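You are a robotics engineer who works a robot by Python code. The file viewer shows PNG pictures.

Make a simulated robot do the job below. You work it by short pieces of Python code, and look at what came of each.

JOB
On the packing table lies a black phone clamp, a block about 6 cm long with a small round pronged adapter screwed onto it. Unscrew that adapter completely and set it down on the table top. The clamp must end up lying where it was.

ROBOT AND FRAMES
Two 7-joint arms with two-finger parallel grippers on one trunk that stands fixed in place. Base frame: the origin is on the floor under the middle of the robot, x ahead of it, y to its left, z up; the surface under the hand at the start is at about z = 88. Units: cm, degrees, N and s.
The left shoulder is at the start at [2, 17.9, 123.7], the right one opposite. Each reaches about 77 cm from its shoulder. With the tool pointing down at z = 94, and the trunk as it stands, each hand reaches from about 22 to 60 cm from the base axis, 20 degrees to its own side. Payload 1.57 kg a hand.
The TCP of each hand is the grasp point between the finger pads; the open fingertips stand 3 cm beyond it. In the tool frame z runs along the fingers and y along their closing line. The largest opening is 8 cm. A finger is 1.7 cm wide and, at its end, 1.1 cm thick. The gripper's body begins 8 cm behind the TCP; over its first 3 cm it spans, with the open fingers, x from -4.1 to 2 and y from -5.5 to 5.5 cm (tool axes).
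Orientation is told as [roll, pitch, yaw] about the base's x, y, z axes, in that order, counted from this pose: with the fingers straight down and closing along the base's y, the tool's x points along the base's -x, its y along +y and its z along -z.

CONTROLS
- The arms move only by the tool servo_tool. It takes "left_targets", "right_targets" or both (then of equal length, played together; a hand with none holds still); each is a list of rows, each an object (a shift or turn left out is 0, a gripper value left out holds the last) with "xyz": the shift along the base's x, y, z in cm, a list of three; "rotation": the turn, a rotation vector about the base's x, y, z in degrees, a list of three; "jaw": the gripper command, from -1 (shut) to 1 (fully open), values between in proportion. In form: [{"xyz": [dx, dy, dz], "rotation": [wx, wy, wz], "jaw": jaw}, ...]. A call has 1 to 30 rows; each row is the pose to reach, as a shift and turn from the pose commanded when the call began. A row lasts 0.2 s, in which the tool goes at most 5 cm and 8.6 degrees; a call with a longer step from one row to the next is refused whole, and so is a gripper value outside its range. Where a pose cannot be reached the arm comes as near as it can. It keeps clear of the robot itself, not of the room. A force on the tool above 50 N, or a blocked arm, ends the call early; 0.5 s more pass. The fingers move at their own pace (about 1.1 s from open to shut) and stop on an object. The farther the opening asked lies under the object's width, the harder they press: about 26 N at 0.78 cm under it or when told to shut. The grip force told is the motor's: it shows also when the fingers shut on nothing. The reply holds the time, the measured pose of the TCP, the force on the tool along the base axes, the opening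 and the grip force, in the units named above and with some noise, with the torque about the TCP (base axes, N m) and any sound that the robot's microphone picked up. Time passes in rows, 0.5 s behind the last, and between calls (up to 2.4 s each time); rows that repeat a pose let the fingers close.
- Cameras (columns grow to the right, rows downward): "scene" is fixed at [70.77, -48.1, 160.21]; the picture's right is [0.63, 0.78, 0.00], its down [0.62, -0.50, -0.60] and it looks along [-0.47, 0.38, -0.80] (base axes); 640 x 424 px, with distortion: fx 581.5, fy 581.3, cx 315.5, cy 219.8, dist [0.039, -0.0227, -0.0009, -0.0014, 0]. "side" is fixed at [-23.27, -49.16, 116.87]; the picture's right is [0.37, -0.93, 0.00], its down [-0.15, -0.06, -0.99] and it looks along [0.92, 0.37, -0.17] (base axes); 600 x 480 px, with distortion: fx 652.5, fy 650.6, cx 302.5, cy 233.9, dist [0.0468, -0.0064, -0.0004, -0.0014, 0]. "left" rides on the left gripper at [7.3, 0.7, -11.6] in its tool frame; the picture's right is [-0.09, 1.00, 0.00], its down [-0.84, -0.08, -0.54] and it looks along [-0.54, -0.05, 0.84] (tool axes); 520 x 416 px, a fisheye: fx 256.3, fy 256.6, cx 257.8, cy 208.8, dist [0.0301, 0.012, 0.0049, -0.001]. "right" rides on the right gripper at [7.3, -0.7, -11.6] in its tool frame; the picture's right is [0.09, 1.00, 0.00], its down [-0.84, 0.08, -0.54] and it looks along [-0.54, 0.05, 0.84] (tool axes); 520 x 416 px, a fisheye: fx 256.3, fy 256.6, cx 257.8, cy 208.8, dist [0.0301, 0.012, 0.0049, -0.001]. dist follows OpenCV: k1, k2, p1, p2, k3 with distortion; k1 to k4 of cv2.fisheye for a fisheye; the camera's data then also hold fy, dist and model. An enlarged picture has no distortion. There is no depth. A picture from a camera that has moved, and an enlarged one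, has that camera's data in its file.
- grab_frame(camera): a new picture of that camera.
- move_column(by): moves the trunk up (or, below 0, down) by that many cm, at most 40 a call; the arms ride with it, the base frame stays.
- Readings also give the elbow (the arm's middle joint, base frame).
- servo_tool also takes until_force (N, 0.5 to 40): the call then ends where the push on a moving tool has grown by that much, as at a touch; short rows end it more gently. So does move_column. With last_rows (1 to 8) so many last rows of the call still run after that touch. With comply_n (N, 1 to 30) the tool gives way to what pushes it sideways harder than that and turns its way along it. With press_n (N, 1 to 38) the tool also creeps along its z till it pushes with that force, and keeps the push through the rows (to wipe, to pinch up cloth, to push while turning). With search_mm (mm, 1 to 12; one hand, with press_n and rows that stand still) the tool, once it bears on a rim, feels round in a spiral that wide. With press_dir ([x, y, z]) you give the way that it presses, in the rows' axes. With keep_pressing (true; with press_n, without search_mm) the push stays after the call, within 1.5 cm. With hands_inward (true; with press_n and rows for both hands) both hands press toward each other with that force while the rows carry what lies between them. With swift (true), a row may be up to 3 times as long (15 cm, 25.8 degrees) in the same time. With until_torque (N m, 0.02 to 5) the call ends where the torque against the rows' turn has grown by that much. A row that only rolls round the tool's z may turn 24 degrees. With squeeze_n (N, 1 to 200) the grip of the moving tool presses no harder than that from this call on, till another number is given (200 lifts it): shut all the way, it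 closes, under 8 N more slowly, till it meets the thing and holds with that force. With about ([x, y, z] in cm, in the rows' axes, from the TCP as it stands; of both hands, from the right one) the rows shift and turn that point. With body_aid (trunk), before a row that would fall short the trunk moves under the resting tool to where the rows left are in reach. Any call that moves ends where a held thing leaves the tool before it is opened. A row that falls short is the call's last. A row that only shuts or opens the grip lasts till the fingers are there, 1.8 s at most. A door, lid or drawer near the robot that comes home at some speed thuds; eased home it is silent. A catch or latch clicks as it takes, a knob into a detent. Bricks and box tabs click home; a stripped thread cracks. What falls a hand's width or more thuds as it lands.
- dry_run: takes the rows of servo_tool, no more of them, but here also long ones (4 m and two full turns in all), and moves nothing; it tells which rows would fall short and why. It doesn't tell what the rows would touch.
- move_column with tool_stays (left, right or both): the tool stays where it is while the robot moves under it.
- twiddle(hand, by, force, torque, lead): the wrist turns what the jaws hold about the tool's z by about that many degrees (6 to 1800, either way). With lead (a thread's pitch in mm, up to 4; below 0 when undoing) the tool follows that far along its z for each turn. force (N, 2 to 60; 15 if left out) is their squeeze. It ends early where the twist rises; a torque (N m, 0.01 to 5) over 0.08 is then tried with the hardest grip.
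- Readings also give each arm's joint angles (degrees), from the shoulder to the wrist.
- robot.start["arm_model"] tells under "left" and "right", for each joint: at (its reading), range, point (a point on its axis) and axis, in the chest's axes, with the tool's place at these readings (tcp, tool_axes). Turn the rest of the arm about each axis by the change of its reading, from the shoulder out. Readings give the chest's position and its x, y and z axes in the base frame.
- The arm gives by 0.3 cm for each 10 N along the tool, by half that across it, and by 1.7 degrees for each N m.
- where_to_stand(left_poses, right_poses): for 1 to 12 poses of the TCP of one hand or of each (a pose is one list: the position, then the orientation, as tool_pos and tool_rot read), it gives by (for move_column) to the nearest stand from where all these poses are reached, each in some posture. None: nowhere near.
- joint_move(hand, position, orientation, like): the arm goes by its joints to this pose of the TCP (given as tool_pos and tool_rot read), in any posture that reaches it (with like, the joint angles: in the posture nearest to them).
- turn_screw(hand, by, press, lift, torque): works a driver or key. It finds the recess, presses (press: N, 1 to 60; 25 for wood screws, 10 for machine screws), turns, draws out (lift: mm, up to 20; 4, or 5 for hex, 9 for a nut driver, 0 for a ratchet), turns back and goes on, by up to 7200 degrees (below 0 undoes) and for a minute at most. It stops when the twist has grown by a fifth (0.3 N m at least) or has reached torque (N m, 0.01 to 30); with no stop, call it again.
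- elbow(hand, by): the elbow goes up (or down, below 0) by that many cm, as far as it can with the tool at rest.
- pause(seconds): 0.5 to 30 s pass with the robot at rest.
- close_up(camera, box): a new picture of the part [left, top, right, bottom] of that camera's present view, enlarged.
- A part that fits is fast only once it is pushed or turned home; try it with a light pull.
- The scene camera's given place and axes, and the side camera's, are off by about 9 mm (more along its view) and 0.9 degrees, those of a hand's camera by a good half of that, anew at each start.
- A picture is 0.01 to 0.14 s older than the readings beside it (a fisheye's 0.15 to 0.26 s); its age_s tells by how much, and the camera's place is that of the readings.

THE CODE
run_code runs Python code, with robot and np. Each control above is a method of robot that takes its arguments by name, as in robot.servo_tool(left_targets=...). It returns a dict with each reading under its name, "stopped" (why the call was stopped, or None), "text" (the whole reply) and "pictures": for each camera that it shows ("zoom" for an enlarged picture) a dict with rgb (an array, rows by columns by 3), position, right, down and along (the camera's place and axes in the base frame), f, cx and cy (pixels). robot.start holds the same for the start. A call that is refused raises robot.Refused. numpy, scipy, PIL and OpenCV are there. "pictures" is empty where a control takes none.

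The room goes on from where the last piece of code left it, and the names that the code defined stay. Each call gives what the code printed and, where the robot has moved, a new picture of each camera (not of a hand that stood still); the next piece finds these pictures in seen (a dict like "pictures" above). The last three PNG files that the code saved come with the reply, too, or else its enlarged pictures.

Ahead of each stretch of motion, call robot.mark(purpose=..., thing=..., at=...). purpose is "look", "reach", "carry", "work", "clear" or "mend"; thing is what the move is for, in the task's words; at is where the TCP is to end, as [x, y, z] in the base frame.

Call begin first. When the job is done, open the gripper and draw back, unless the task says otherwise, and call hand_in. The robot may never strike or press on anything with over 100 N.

Request:
begin()

```text
The code runs in /workdir/runs/start0.
t: 0.0
left_tool_pos: [46.04, -3.94, 119.96]
left_tool_rot: [0.0, 0.0, 0.0]
left_force: [0.0, -0.2, 0.2]
left_ft_torque: [-0.02, -0.04, 0.0]
left_finger_gap: 7.99
left_grip_force: 0.1
left_joint angles: [104.7, 1.2, -76.3, 55.8, -85.3, 109.6, -122.8]
left_elbow: [29.89, 15.77, 131.69]
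right_tool_pos: [27.97, -37.66, 116.38]
right_tool_rot: [0.0, -0.1, 0.1]
right_force: [-0.4, 0.9, -0.3]
right_ft_torque: [-0.01, -0.02, 0.02]
right_finger_gap: 7.99
right_grip_force: 0.1
right_joint angles: [2.6, 96.1, 21.5, 113.6, 105.9, -109.3, 27.3]
right_elbow: [4.33, -46.86, 128.0]
trunk travel left (down, up): [-29.0, 28.0]
chest position: [-0.01, -0.01, 123.66]
chest axes: [[1.0, 0.0002, 0.0], [-0.0002, 1.0, 0.0], [0.0, 0.0, 1.0]]
at 0 s; pictures: scene, right, left, side
```

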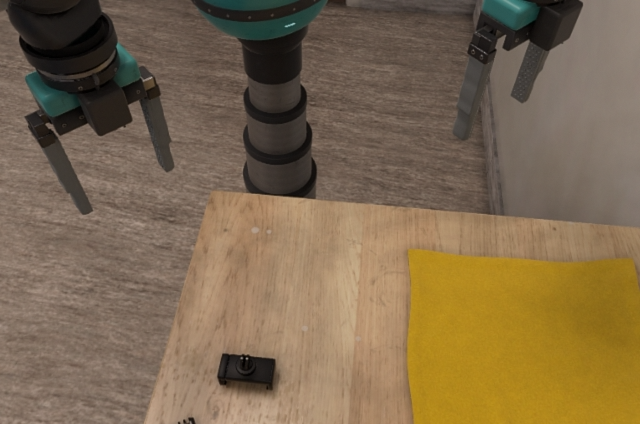

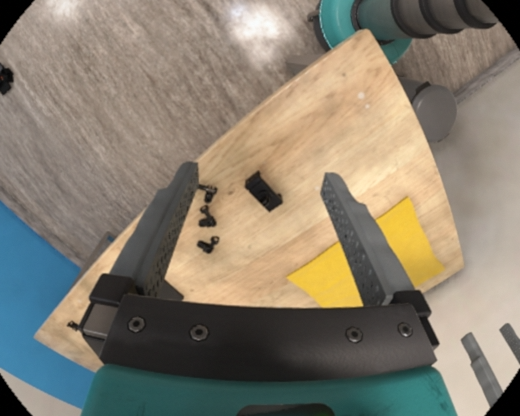

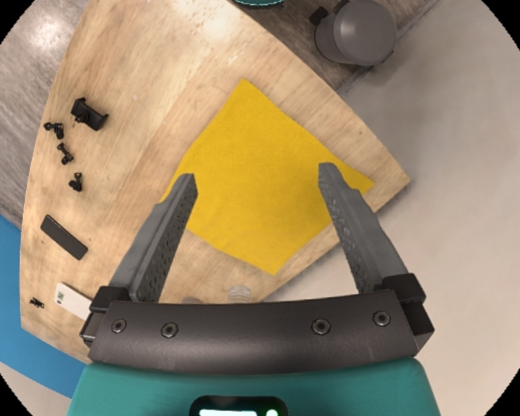

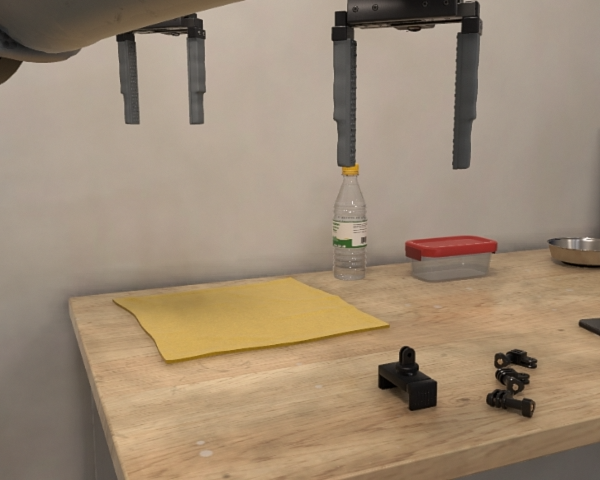

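```python
from PIL import Image
Z={}
for n,(cam,box) in enumerate([('scene',[200,335,300,405]),('side',[360,335,460,420]),('right',[225,155,305,225])]):
    r=robot.close_up(camera=cam,box=box)
    p=r['pictures']['zoom']; Z[cam]=p
    print({k:v for k,v in p.items() if k!='rgb'}, p['rgb'].shape)
    Image.fromarray(p['rgb']).save(f'z_{cam}.png')
print(robot.start['arm_model'])
print({k:{a:b for a,b in v.items() if a!='rgb'} for k,v in robot.start['pictures'].items()})
```

```text
{'position': array([ 70.77, -48.1 , 160.21]), 'right': array([0.6253, 0.7804, 0.    ]), 'down': array([ 0.6243, -0.5002, -0.6   ]), 'along': array([-0.4682,  0.3752, -0.8   ]), 'f': 3519.7, 'cx': 714.5, 'cy': -695.5, 'age_s': 0.114} (422, 640, 3)
{'position': array([-23.27, -49.16, 116.87]), 'right': array([ 0.3708, -0.9287,  0.    ]), 'down': array([-0.1548, -0.0618, -0.986 ]), 'along': array([ 0.9157,  0.3656, -0.1667]), 'f': 3680.0, 'cx': -304.9, 'cy': -570.3, 'age_s': 0.092} (479, 600, 3)
{'position': array([ 20.67, -38.36, 127.99]), 'right': array([-0.0908,  0.9959, -0.0014]), 'down': array([0.8369, 0.0771, 0.5419]), 'along': array([ 0.5398,  0.0479, -0.8404]), 'f': 1628.9, 'cx': 212.6, 'cy': 382.8, 'age_s': 0.215} (520, 520, 3)
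{'left': {'at': [104.66, 1.15, -76.29, 55.77, -85.26, 109.64, -122.77], 'range': [[-66.0, 170.0], [-23.0, 147.0], [-147.0, 147.0], [2.0, 144.0], [-164.0, 164.0], [-115.0, 115.0], [-172.0, 172.0]], 'point': [[2.0, 11.32, 0.0], [2.0, 17.92, 0.0], [10.45, 18.1, 2.21], [30.05, 15.76, 8.03], [36.77, 10.54, 11.14], [46.09, -3.93, 17.28], [46.09, -3.93, 11.78]], 'axis': [[0.0, -1.0, 0.0], [-0.2531, 0.0, 0.9674], [-0.9673, -0.0201, -0.253], [0.2505, -0.2369, -0.9387], [-0.5101, 0.7918, -0.3359], [0.8407, 0.5415, -0.0003], [0.0004, -0.0001, 1.0]], 'slides': [False, False, False, False, False, False, False], 'tcp': [46.08, -3.93, -3.72], 'tool_axes': [[-1.0, -0.0004, 0.0004], [-0.0004, 1.0, 0.0001], [-0.0004, 0.0001, -1.0]]}, 'right': {'at': [2.61, 96.05, 21.53, 113.57, 105.92, -109.32, 27.34], 'range': [[-66.0, 170.0], [-23.0, 147.0], [-147.0, 147.0], [2.0, 144.0], [-164.0, 164.0], [-115.0, 115.0], [-172.0, 172.0]], 'point': [[2.0, -11.32, 0.0], [2.0, -17.92, 0.0], [1.96, -26.61, 0.92], [4.44, -46.77, 4.22], [12.68, -45.58, 7.8], [28.0, -37.67, 13.85], [28.0, -37.67, 8.35]], 'axis': [[0.0, -1.0, 0.0], [-0.999, 0.0, -0.0455], [-0.0048, -0.9944, 0.1054], [-0.4087, 0.0981, 0.9074], [0.8385, 0.4331, 0.3308], [0.4588, -0.8885, 0.0003], [0.0001, -0.0003, -1.0]], 'slides': [False, False, False, False, False, False, False], 'tcp': [28.0, -37.67, -7.15], 'tool_axes': [[-1.0, 0.0006, -0.0001], [0.0006, 1.0, -0.0003], [0.0001, -0.0003, -1.0]]}}
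{'scene': {'position': array([ 70.77, -48.1 , 160.21]), 'right': array([0.6253, 0.7804, 0.    ]), 'down': array([ 0.6243, -0.5002, -0.6   ]), 'along': array([-0.4682,  0.3752, -0.8   ]), 'f': 581.5, 'cx': 315.5, 'cy': 219.8, 'fy': 581.3, 'dist': array([ 0.039 , -0.0227, -0.0009, -0.0014,  0.    ]), 'model': 'radial', 'age_s': 0.114}, 'right': {'position': array([ 20.67, -38.36, 127.99]), 'right': array([-0.0908,  0.9959, -0.0014]), 'down': array([0.8369, 0.0771, 0.5419]), 'along': array([ 0.5398,  0.0479, -0.8404]), 'f': 256.3, 'cx': 257.8, 'cy': 208.8, 'fy': 256.6, 'dist': array([ 0.0301,  0.012 ,  0.0049, -0.001 ]), 'model': 'fisheye', 'age_s': 0.215}, 'left': {'position': array([ 38.85,  -3.13, 131.55]), 'right': array([ 9.110e-02,  9.958e-01, -5.000e-04]), 'down': array([ 0.838 , -0.0764,  0.5403]), 'along': array([ 0.538 , -0.0497, -0.8415]), 'f': 256.3, 'cx': 257.8, 'cy': 208.8, 'fy': 256.6, 'dist': array([ 0.0301,  0.012 ,  0.0049, -0.001 ]), 'model': 'fisheye', 'age_s': 0.22}, 'side': {'position': array([-23.27, -49.16, 116.87]), 'right': array([ 0.3708, -0.9287,  0.    ]), 'down': array([-0.1548, -0.0618, -0.986 ]), 'along': array([ 0.9157,  0.3656, -0.1667]), 'f': 652.5, 'cx': 302.5, 'cy': 233.9, 'fy': 650.6, 'dist': array([ 0.0468, -0.0064, -0.0004, -0.0014,  0.    ]), 'model': 'radial', 'age_s': 0.092}}
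at 0 s; pictures: z_scene.png, z_side.png, z_right.png
```

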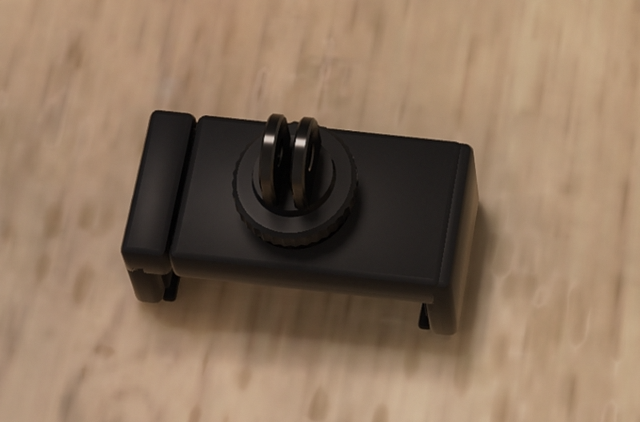

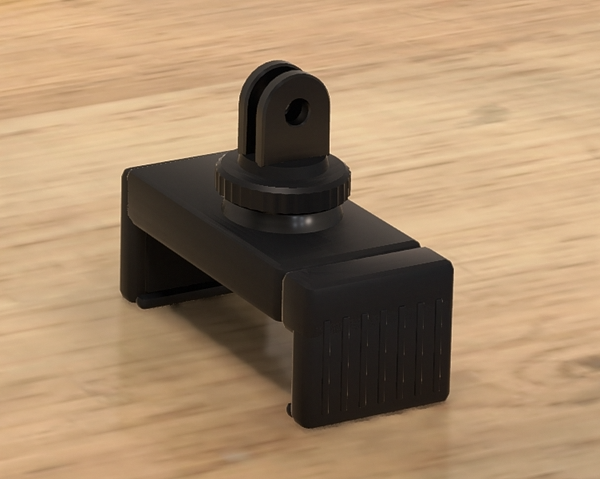

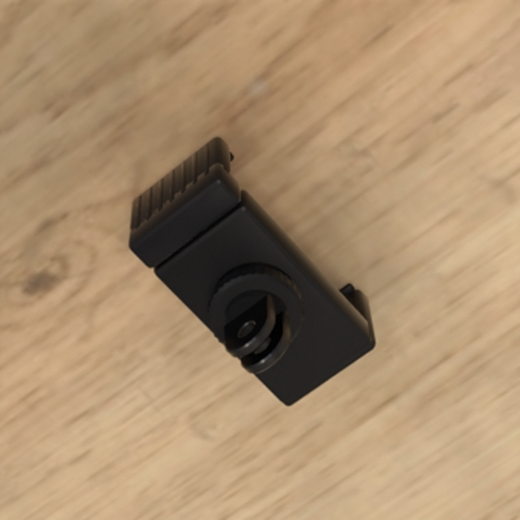

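```python
r=robot.close_up(camera='left',box=[55,80,125,150]); p=r['pictures']['zoom']; Z['left']=p
print({k:v for k,v in p.items() if k!='rgb'}, p['rgb'].shape)
def brighten(a,g=0.55): return (255*(a/255.)**g).astype(np.uint8)
Image.fromarray(brighten(p['rgb'])).resize((1040,1040),Image.LANCZOS).save('z_left.png')
for c in ['scene','side']:
    a=Z[c]['rgb']; Image.fromarray(brighten(a)).resize((a.shape[1]*2,a.shape[0]*2),Image.LANCZOS).save(f'z_{c}.png')
def ray(p,u,v):
    d=p['along']+p['right']*(u-p['cx'])/p['f']+p['down']*(v-p['cy'])/p.get('fy',p['f'])
    return np.array(p['position'],float),d/np.linalg.norm(d)
def tri(rs):
    A=np.zeros((3,3));b=np.zeros(3)
    for o,d in rs:
        M=np.eye(3)-np.outer(d,d);A+=M;b+=M@o
    x=np.linalg.solve(A,b)
    return x.round(2),[round(float(np.linalg.norm(np.cross(x-o,d))),2) for o,d in rs]
def onz(r,z):
    o,d=r; return (o+d*(z-o[2])/d[2]).round(2)
print('prong top',tri([ray(Z['scene'],291,130),ray(Z['side'],284,66),ray(Z['right'],258,353)]))
print('top corner far/robot side',tri([ray(Z['scene'],472,146),ray(Z['side'],124,170),ray(Z['right'],374,343)]))
print('top corner near/away',tri([ray(Z['scene'],124,255),ray(Z['side'],451,262),ray(Z['right'],131,247)]))
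print('top corner near/robot',tri([ray(Z['scene'],153,112),ray(Z['side'],305,288),ray(Z['right'],222,178)]))
```

```text
{'position': array([ 38.85,  -3.13, 131.55]), 'right': array([ 9.110e-02,  9.958e-01, -5.000e-04]), 'down': array([ 0.838 , -0.0764,  0.5403]), 'along': array([ 0.538 , -0.0497, -0.8415]), 'f': 1035.9, 'cx': 1114.5, 'cy': 744.9, 'age_s': 0.22} (520, 520, 3)
prong top (array([ 42.22, -35.54,  93.27]), [0.9, 0.7, 0.3])
top corner far/robot side (array([ 43.55, -32.18,  90.2 ]), [0.96, 0.75, 0.34])
top corner near/away (array([ 41.11, -39.07,  90.33]), [1.11, 0.8, 0.42])
top corner near/robot (array([ 38.84, -36.87,  90.39]), [1.11, 0.79, 0.38])
at 0 s; pictures: z_left.png, z_scene.png, z_side.png
```

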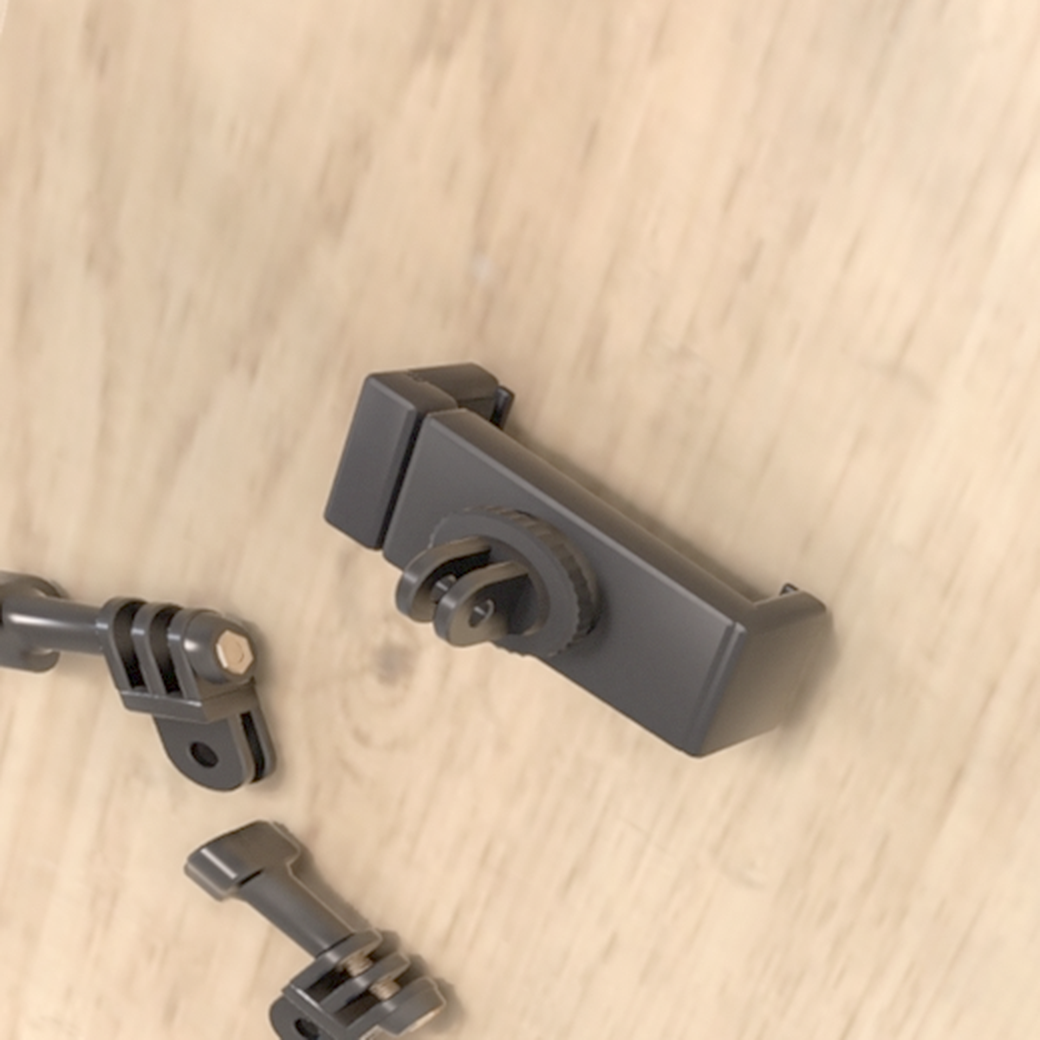

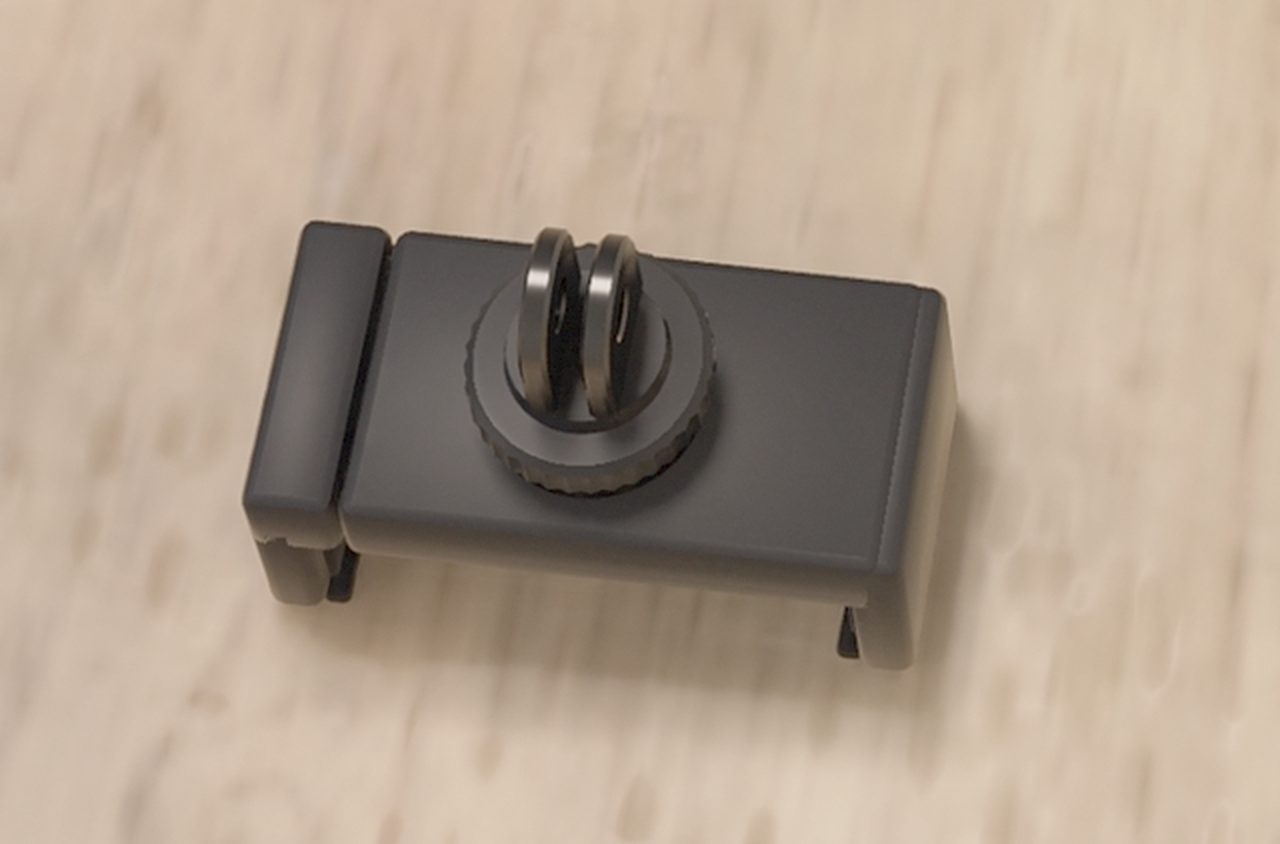

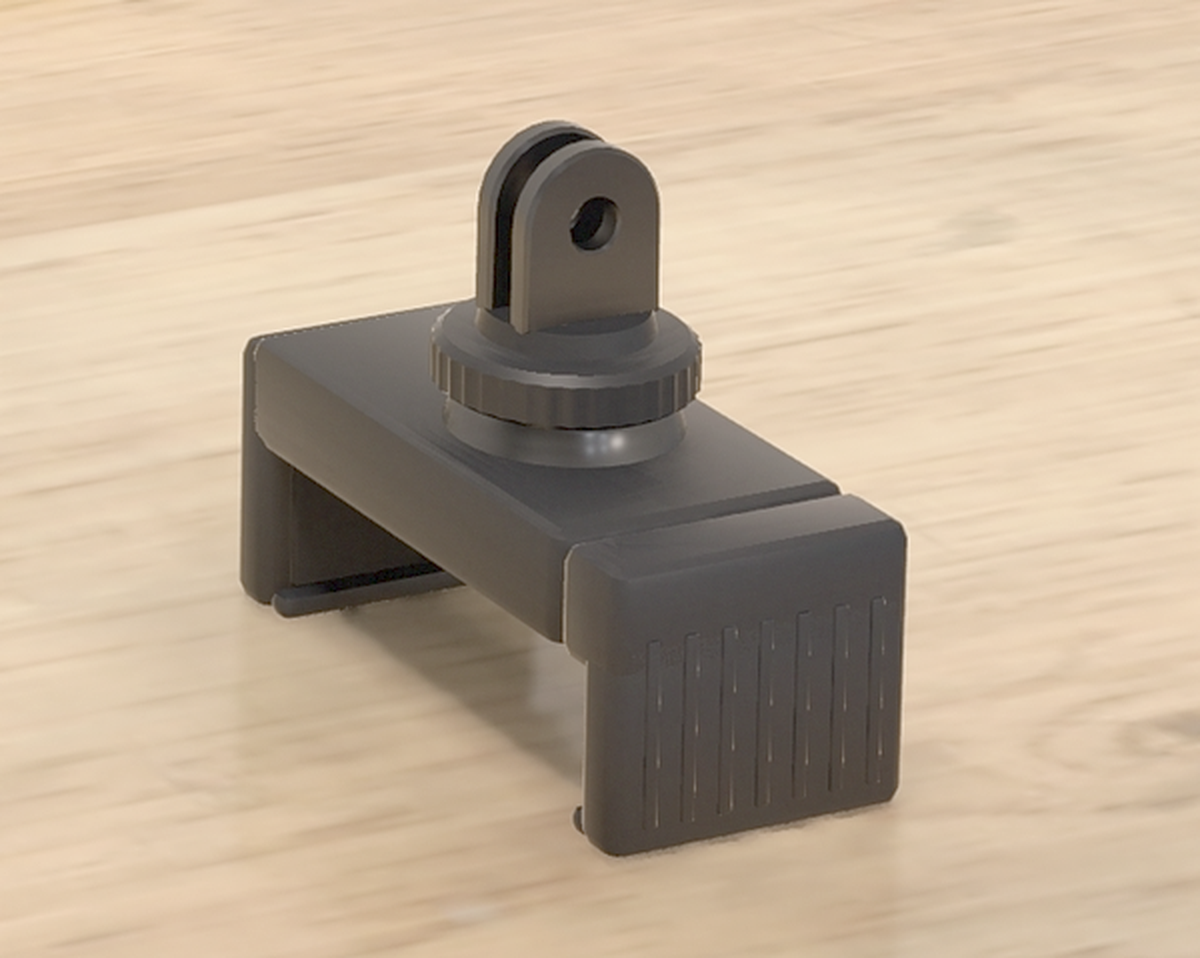

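```python
G={}
for n,(cam,box) in enumerate([('scene',[0,0,240,230]),('side',[310,0,510,180]),('scene',[430,0,610,150])]):
    p=robot.close_up(camera=cam,box=box)['pictures']['zoom']; G[n]=p
    a=p['rgb']; print(p['f'],p['cx'],p['cy'],a.shape)
    Image.fromarray(brighten(a,0.7)).resize((a.shape[1]*2,a.shape[0]*2),Image.LANCZOS).save(f'g{n}.png')
```

```text
1074.4 616.1 403.3 (422, 640, 3)
1742.8 13.8 622.4 (479, 600, 3)
1645.8 -255.1 617.9 (422, 640, 3)
at 0 s; pictures: g0.png, g1.png, g2.png
```

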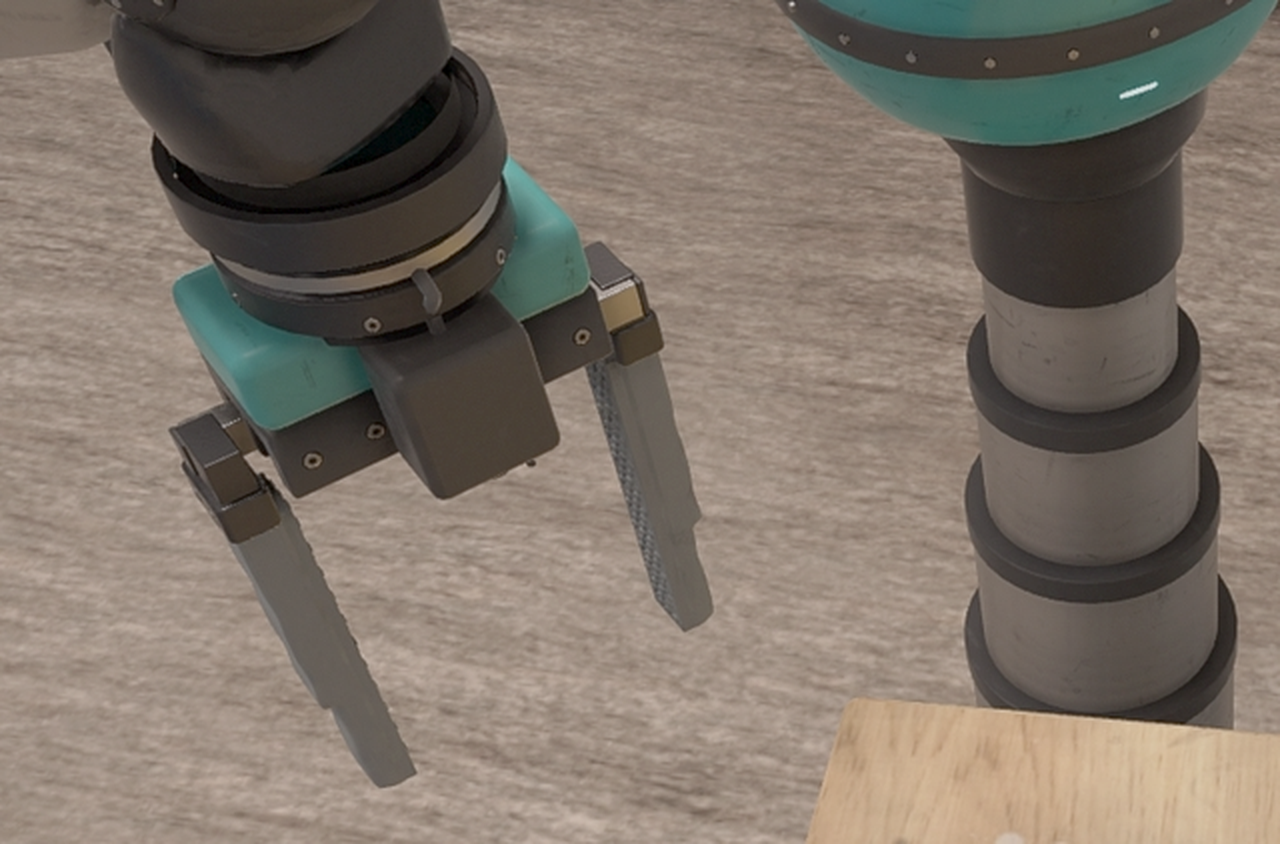

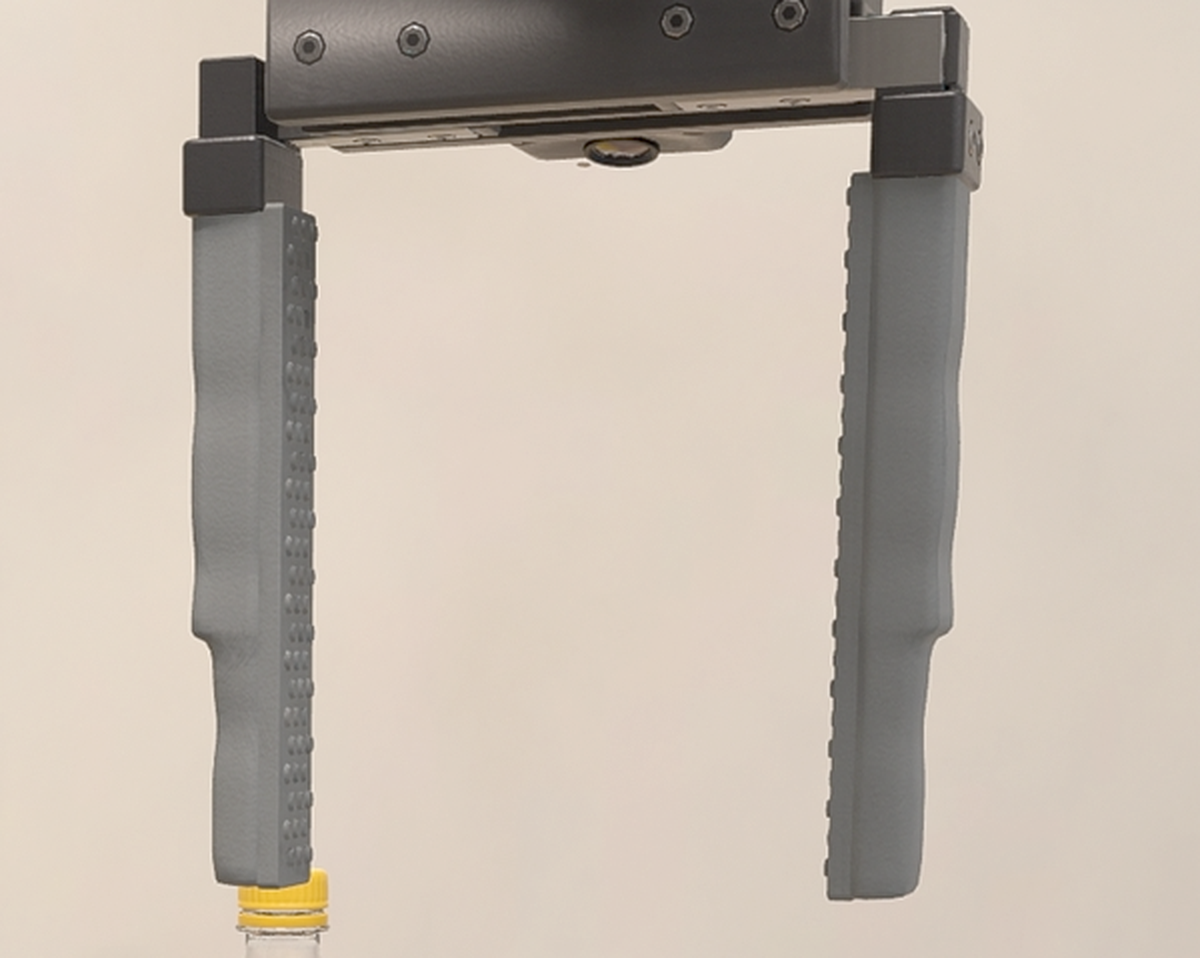

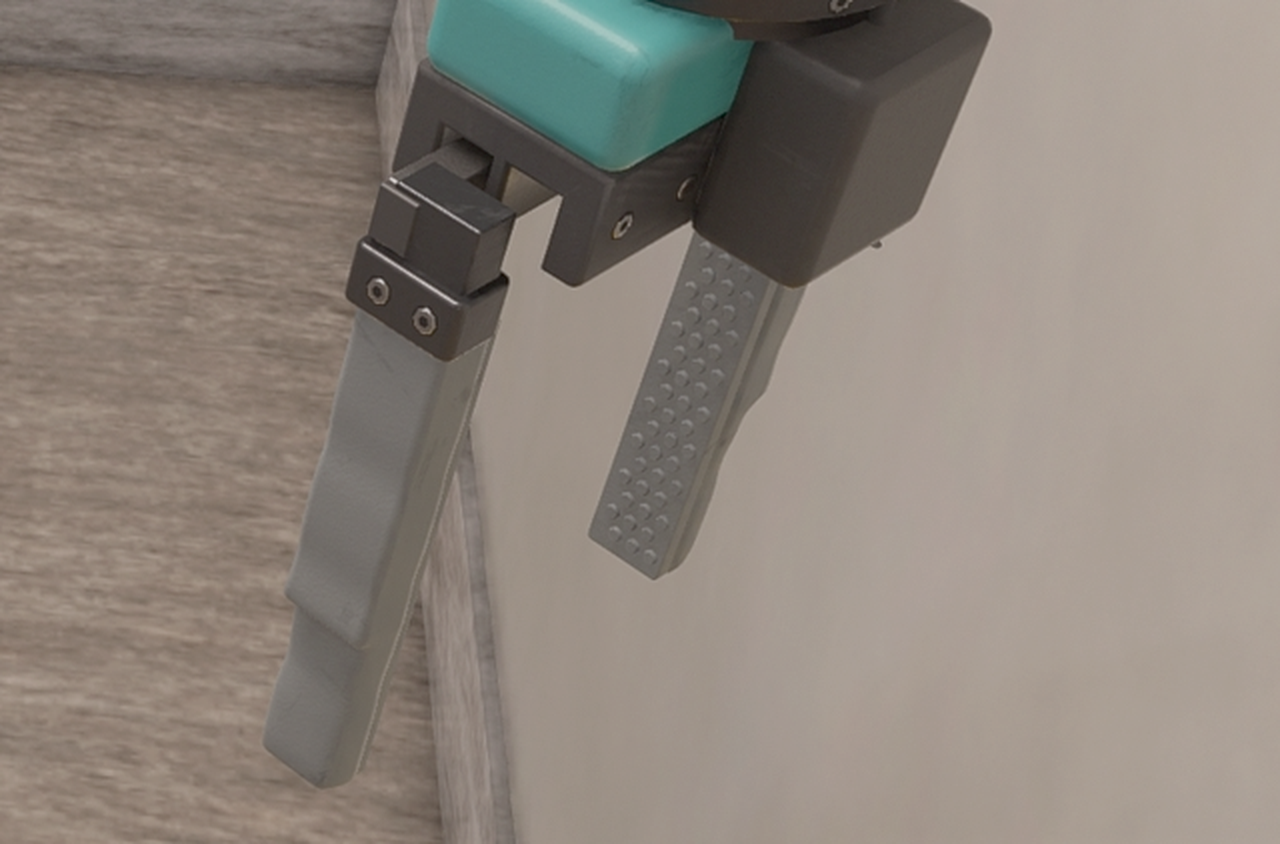

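```python
F={}
ims=[]
for key,(cam,box) in {'rA':('right',[150,145,220,215]),'rB':('right',[305,155,375,225]),'lA':('left',[145,155,215,225]),'lB':('left',[300,145,370,215])}.items():
    p=robot.close_up(camera=cam,box=box)['pictures']['zoom']; F[key]=p; ims.append(brighten(p['rgb'],0.7))
Image.fromarray(np.vstack([np.hstack(ims[:2]),np.hstack(ims[2:])])).save('f.png')
S=robot.start['pictures']
for c in ['left','right']:
    a=S[c]['rgb']; Image.fromarray(a).resize((a.shape[1]*3,a.shape[0]*3),Image.LANCZOS).save(f's_{c}.png')
print([k for k in robot.start])
```

```text
['stopped', 'text', 't', 'left_tool_pos', 'left_tool_rot', 'left_force', 'left_ft_torque', 'left_finger_gap', 'left_grip_force', 'left_joint angles', 'left_elbow', 'right_tool_pos', 'right_tool_rot', 'right_force', 'right_ft_torque', 'right_finger_gap', 'right_grip_force', 'right_joint angles', 'right_elbow', 'trunk travel left (down, up)', 'chest position', 'chest axes', 'pictures', 'arm_model']
at 0 s; pictures: f.png, s_left.png, s_right.png
```

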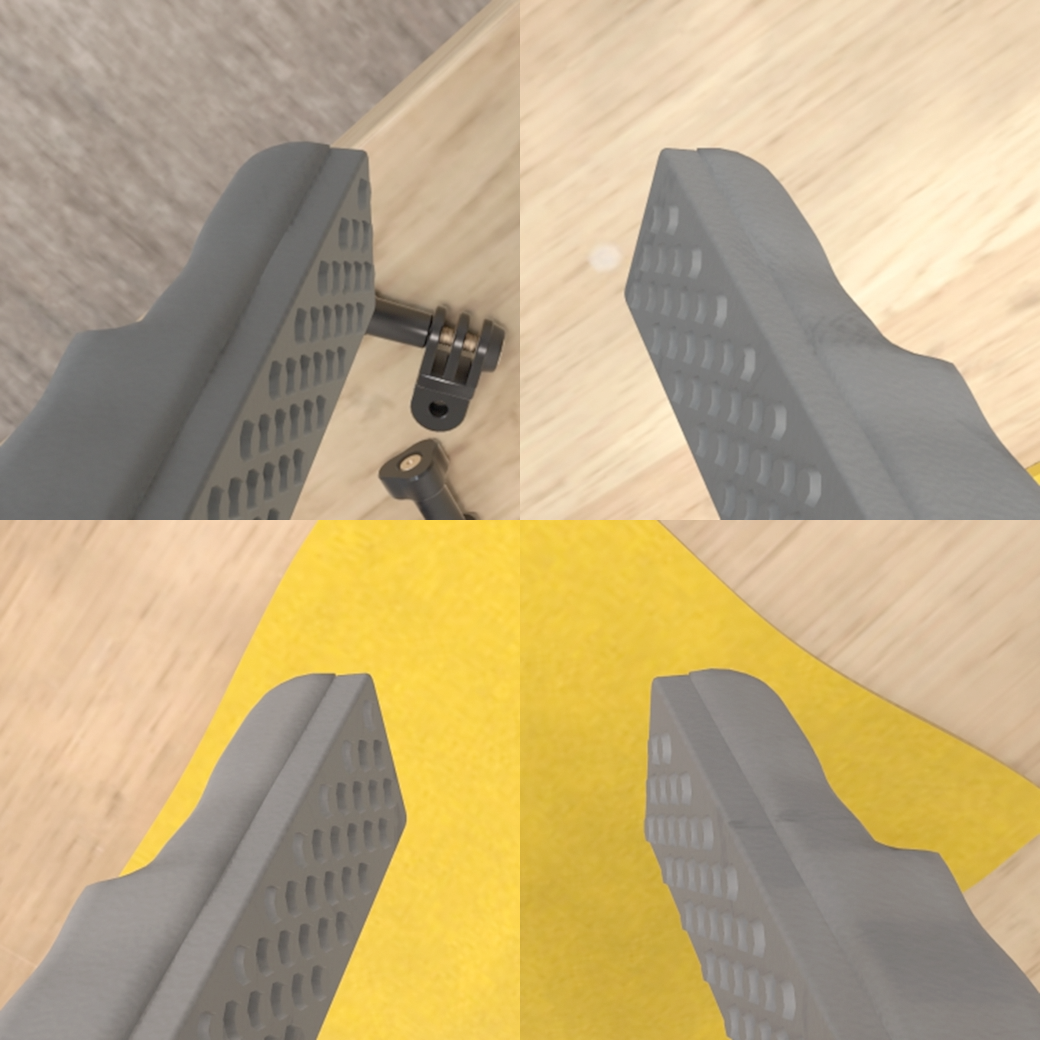

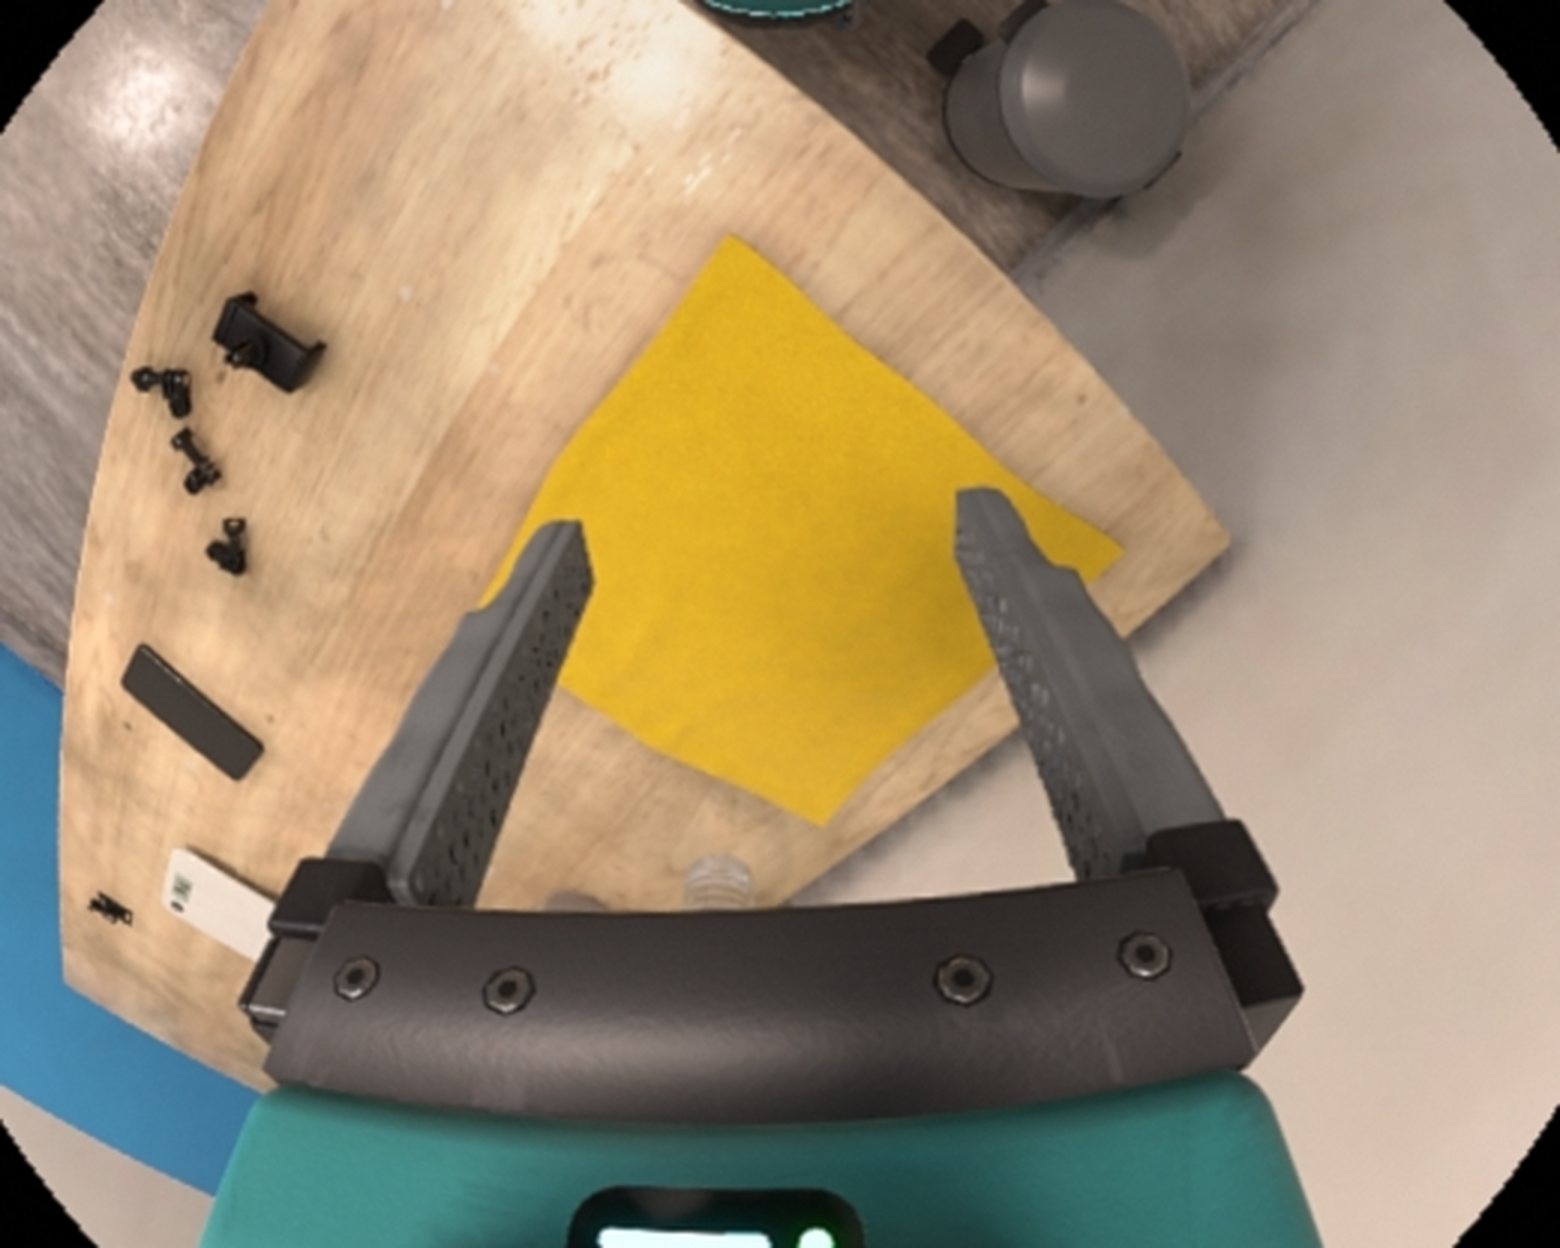

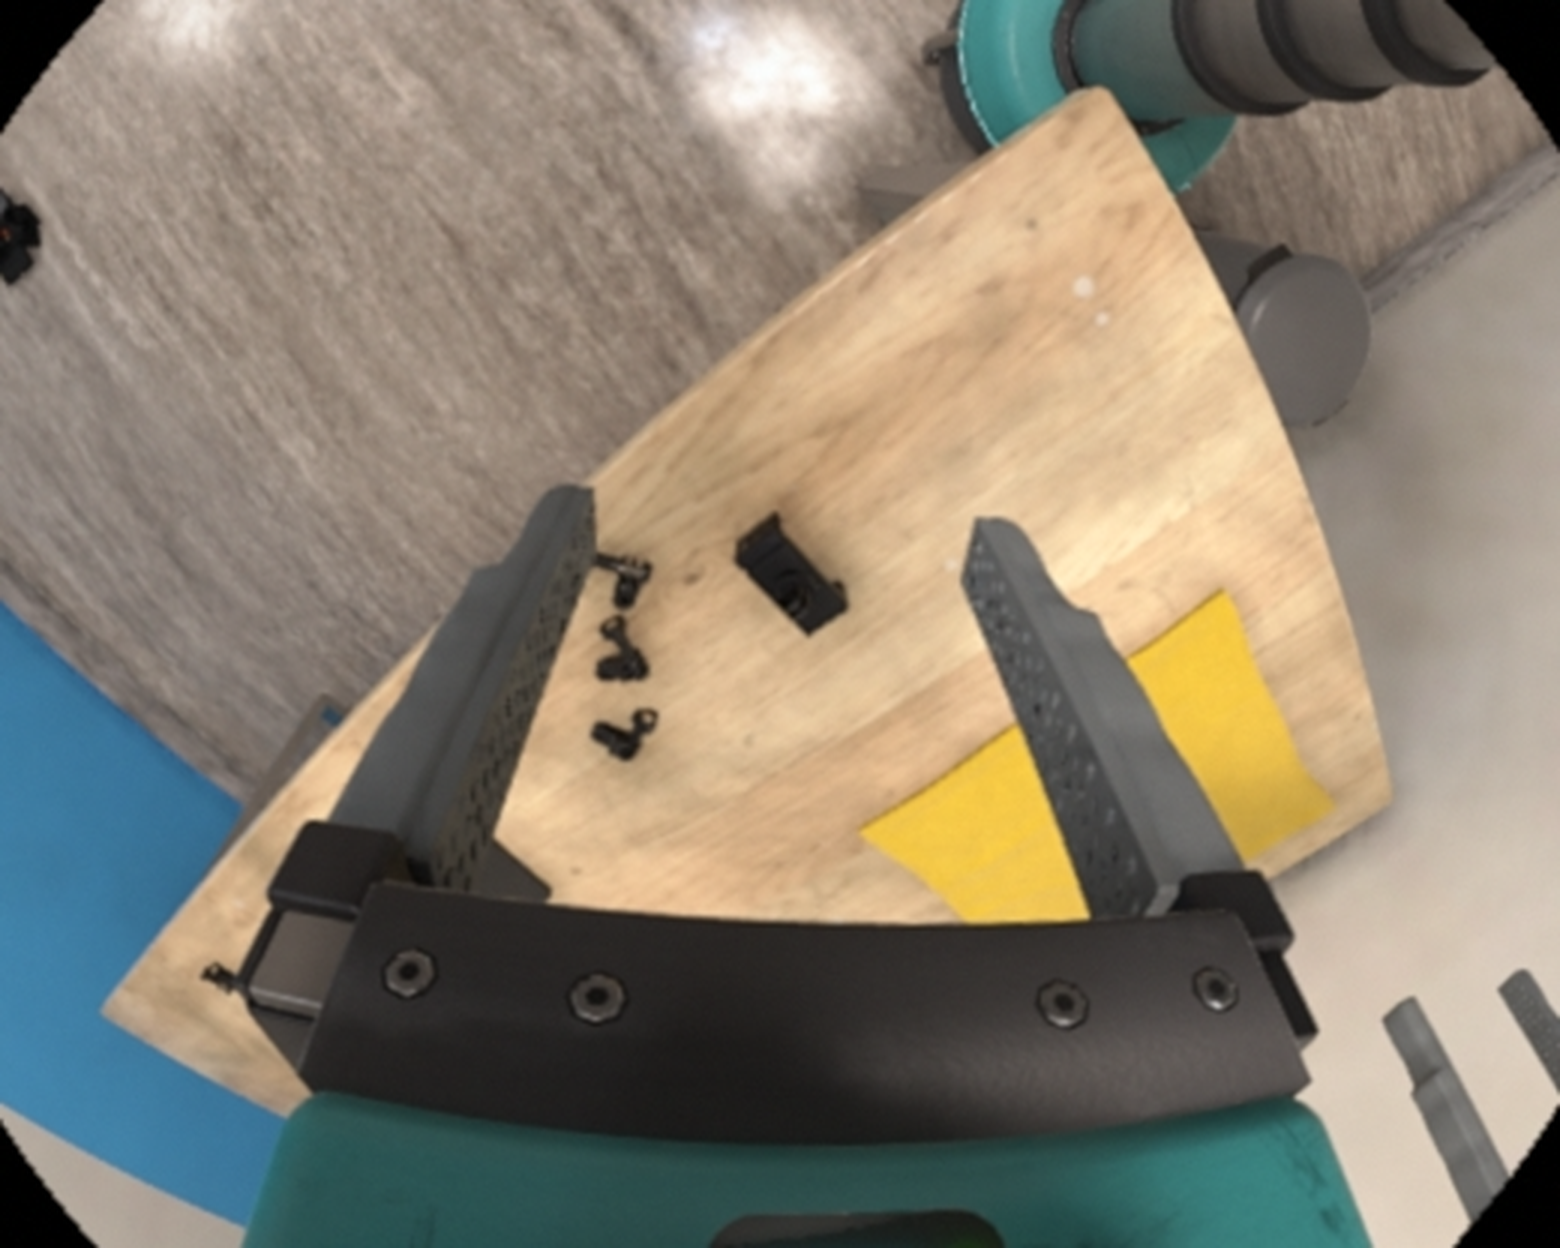

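```python
import cv2
from scipy.spatial.transform import Rotation as Rot
from scipy.optimize import least_squares
np.set_printoptions(suppress=True,precision=3,linewidth=150)
R0=np.diag([-1.,1,-1])
def toolR(rpy): return Rot.from_euler('xyz',rpy,degrees=True).as_matrix()@R0
def rpy_of(R): return Rot.from_matrix(R@R0.T).as_euler('xyz',degrees=True)
def pose(r,h): return np.array(r[h+'_tool_pos'],float),toolR(r[h+'_tool_rot'])
def camray(p,u,v):
    K=np.array([[p['f'],0,p['cx']],[0,p.get('fy',p['f']),p['cy']],[0,0,1.]])
    pt=np.array([[[u,v]]],float)
    if p.get('model')=='fisheye': x=cv2.fisheye.undistortPoints(pt,K,np.array(p['dist'],float))[0,0]
    elif p.get('model')=='radial': x=cv2.undistortPoints(pt,K,np.array(p['dist'],float))[0,0]
    else: x=np.array([(u-p['cx'])/p['f'],(v-p['cy'])/p['f']])
    d=np.array([x[0],x[1],1.]); return d/np.linalg.norm(d)
CAMS=['scene','side','left','right']
OBS=[]
def ob(cam,p,u,v,name,s=1,sig=0.002,hp=None):
    u=(u+0.5)/s-0.5; v=(v+0.5)/s-0.5
    OBS.append((cam,np.array(p['position'],float),np.array([p['right'],p['down'],p['along']]).T,camray(p,u,v),name,sig,hp))
PR=pose(robot.start,'right');PL=pose(robot.start,'left')
# tool points: ('tip',sx,sy,gap) ('scr',k)
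ob('right',F['rA'],366,150,('tip',1,-1,8),hp=PR);ob('right',F['rA'],376,303,('tip',-1,-1,8),hp=PR)
ob('right',F['rB'],143,149,('tip',1,1,8),hp=PR);ob('right',F['rB'],104,296,('tip',-1,1,8),hp=PR)
ob('left',F['lA'],370,153,('tip',1,-1,8),hp=PL);ob('left',F['lA'],407,299,('tip',-1,-1,8),hp=PL)
ob('left',F['lB'],133,157,('tip',1,1,8),hp=PL);ob('left',F['lB'],124,311,('tip',-1,1,8),hp=PL)
for k,(u,v) in enumerate([(409,972),(597,997),(1063,1003),(1216,989)]): ob('right',S['right'],u,v,('scr',k),3,0.003,PR)
for k,(u,v) in enumerate([(356,976),(508,990),(963,979),(1146,955)]): ob('left',S['left'],u,v,('scr',k),3,0.003,PL)
for k,(u,v) in enumerate([(790,14),(677,21),(413,40),(309,47)]): ob('side',G[1],u,v,('scr',k),2,0.001,PR)
ob('side',G[1],278,888,('tip',1,1,8),2,0.001,PR);ob('side',G[1],310,882,('tip',-1,1,8),2,0.001,PR);ob('side',G[1],828,899,('tip',1,-1,8),2,0.001,PR)
ob('scene',G[0],655,598,('tip',1,1,8),2,0.0015,PR);ob('scene',G[0],686,631,('tip',-1,1,8),2,0.001,PR);ob('scene',G[0],416,772,('tip',-1,-1,8),2,0.001,PR)
ob('scene',G[2],588,537,('tip',1,1,8),2,0.001,PL);ob('scene',G[2],655,579,('tip',-1,1,8),2,0.001,PL)
ob('side',S['side'],135,124.5,('tip',1,1,8),1,0.002,PL);ob('side',S['side'],189.5,124.5,('tip',1,-1,8),1,0.002,PL)
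for nm,d in {'C1':dict(scene=(408,250),side=(165,360),right=(1224,589),left=(730,234)),'C2':dict(scene=(633,260),side=(113,300),right=(1335,805),left=(1125,550)),'C3':dict(side=(389,324),right=(860,832)),'C4':dict(side=(292,278),left=(824,826)),'W1':dict(scene=(255,231),side=(206,453),right=(1084,287)),'W2':dict(scene=(269,231.5),side=(200.5,443),right=(1102,319)),'W3':dict(scene=(305,328.5),right=(951,566),left=(405,293))}.items():
    for c,(u,v) in d.items(): ob(c,S[c],u,v,nm,3 if c in('left','right') else 1,0.004 if c in('left','right') else 0.002)
# clamp points in its own frame
ob('side',Z['side'],594,223,('hole',-1),2,0.0007);ob('right',Z['right'],247,330,('hole',-1),1,0.0015)
ob('left',Z['left'],481,612,('hole',1),2,0.0015);ob('scene',Z['scene'],622,316,('hole',1),2,0.0007)
# top corners (sl along length, sw + = robot side)
for (sl,sw),(u,v) in {(-1,1):(305,219),(1,1):(944,289),(1,-1):(897,572),(-1,-1):(244,500)}.items(): ob('scene',Z['scene'],u,v,('top',sl,sw),2,0.001)
for (sl,sw),(u,v) in {(-1,1):(618,578),(1,1):(243,338),(-1,-1):(908,520)}.items(): ob('side',Z['side'],u,v,('top',sl,sw),2,0.001)
for (sl,sw),(u,v) in {(-1,1):(608,860),(1,1):(240,596),(-1,-1):(898,798)}.items(): ob('side',Z['side'],u,v,('bot',sl,sw),2,0.001)
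for (sl,sw),(u,v) in {(-1,1):(368,374),(1,1):(745,628),(1,-1):(697,759),(-1,-1):(322,519)}.items(): ob('left',Z['left'],u,v,('top',sl,sw),2,0.002)
ob('left',Z['left'],832,608,('bot',1,1),2,0.002)
for (sl,sw),(u,v) in {(-1,1):(224,176),(1,1):(377,345),(1,-1):(288,407),(-1,-1):(128,247)}.items(): ob('right',Z['right'],u,v,('top',sl,sw),1,0.002)
ob('right',Z['right'],219,135,('bot',-1,1),1,0.002);ob('right',Z['right'],132,200,('bot',-1,-1),1,0.002)
FREE={'C1':[40,-13,88],'C2':[58,8,88],'C3':[62,-25,88],'C4':[80,-8,88],'W1':[28,-25,88],'W2':[28,-24,88],'W3':[42,-27,88]}
def clampT(cl):
    a=np.radians(cl[2]); return np.array([np.cos(a),np.sin(a),0]),np.array([-np.sin(a),np.cos(a),0])
def getpt(nm,hp,g,cl,fr):
    if isinstance(nm,str): return fr[nm]
    if nm[0]=='tip': return hp[0]+hp[1]@np.array([nm[1]*g[0],nm[2]*(nm[3]/2+g[1]),g[2]])
    if nm[0]=='scr': return hp[0]+hp[1]@np.array([g[3],[-g[5],-g[6],g[6],g[5]][nm[1]],g[4]])
    l,w=clampT(cl); c=np.array([cl[0],cl[1],0])
    if nm[0]=='hole': return c+l*(cl[8]+nm[1]*0.45)+[0,0,cl[7]]
    return c+l*nm[1]*cl[3]/2+w*nm[2]*cl[4]/2+[0,0,cl[5] if nm[0]=='top' else cl[6]]
g0=np.array([0.75,0.05,3,2,-9,3.6,2]);gs=np.array([0.2,0.08,0.08,0.15,1,1,1])
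def BA():
    global COR,GEO,CL,FR
    names=list(FREE)
    def unpack(x): return x[:24].reshape(4,6),x[24:31],x[31:40],dict(zip(names,x[40:].reshape(-1,3)))
    def res(x):
        cor,g,cl,fr=unpack(x); Rs=[Rot.from_rotvec(c[:3]).as_matrix() for c in cor]; out=[]
        for cam,o,R,d,nm,sig,hp in OBS:
            i=CAMS.index(cam); P=getpt(nm,hp,g,cl,fr)
            q=Rs[i].T@(R.T@(P-o)-cor[i,3:]); out.append((q/np.linalg.norm(q)-d)/sig)
        for i in range(4):
            k=1 if i<2 else 0.55
            out+= [cor[i,:3]/(np.radians(0.6)*k),cor[i,3:]/(np.array([.5,.5,.8])*k)]
        out.append((g-g0)/gs)
        return np.concatenate(out)
    x0=np.concatenate([np.zeros(24),g0,[42.2,-35.5,45,6.7,3.1,90.4,87.8,92.6,0],np.array([FREE[n] for n in names],float).ravel()])
    s=least_squares(res,x0,loss='soft_l1',x_scale='jac')
    COR,GEO,CL,FR=unpack(s.x); sd=np.sqrt(np.diag(np.linalg.inv(s.jac.T@s.jac)))
    print('cor',np.c_[np.degrees(COR[:,:3]),COR[:,3:]]);print('geo',GEO);print('clamp',CL,'\nsd',sd[31:40]);print(FR)
    e=np.linalg.norm(s.fun[:3*len(OBS)].reshape(-1,3),axis=1); print('rms',np.sqrt((e**2).mean()),[(o[0],o[4],round(x,1)) for o,x in zip(OBS,e) if x>2])
BA()
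```

```text
cor [[ 0.425  0.245 -0.36   0.395 -0.048  1.619]
 [ 0.257  0.055  0.119  0.398  0.291 -0.029]
 [-0.276 -0.271 -0.353  0.036  0.066 -0.485]
 [-0.685  0.311  0.345 -0.291  0.022 -0.206]]
geo [ 0.813  0.086  3.006  2.012 -8.907  3.358  1.84 ]
clamp [ 42.509 -35.314  45.145   6.663   3.102  90.647  87.974  92.794   0.007] 
sd [0.086 0.048 0.369 0.048 0.044 0.122 0.134 0.122 0.042]
{'C1': array([41.306, -6.053, 88.447]), 'C2': array([62.641, 18.251, 88.287]), 'C3': array([ 64.835, -27.795,  88.729]), 'C4': array([86.638, -3.618, 88.592]), 'W1': array([ 24.165, -21.482,  87.851]), 'W2': array([ 25.654, -20.005,  87.851]), 'W3': array([ 41.737, -25.672,  87.983])}
rms 0.500628305453756 []
at 0 s; pictures: none, as the robot has not moved
```

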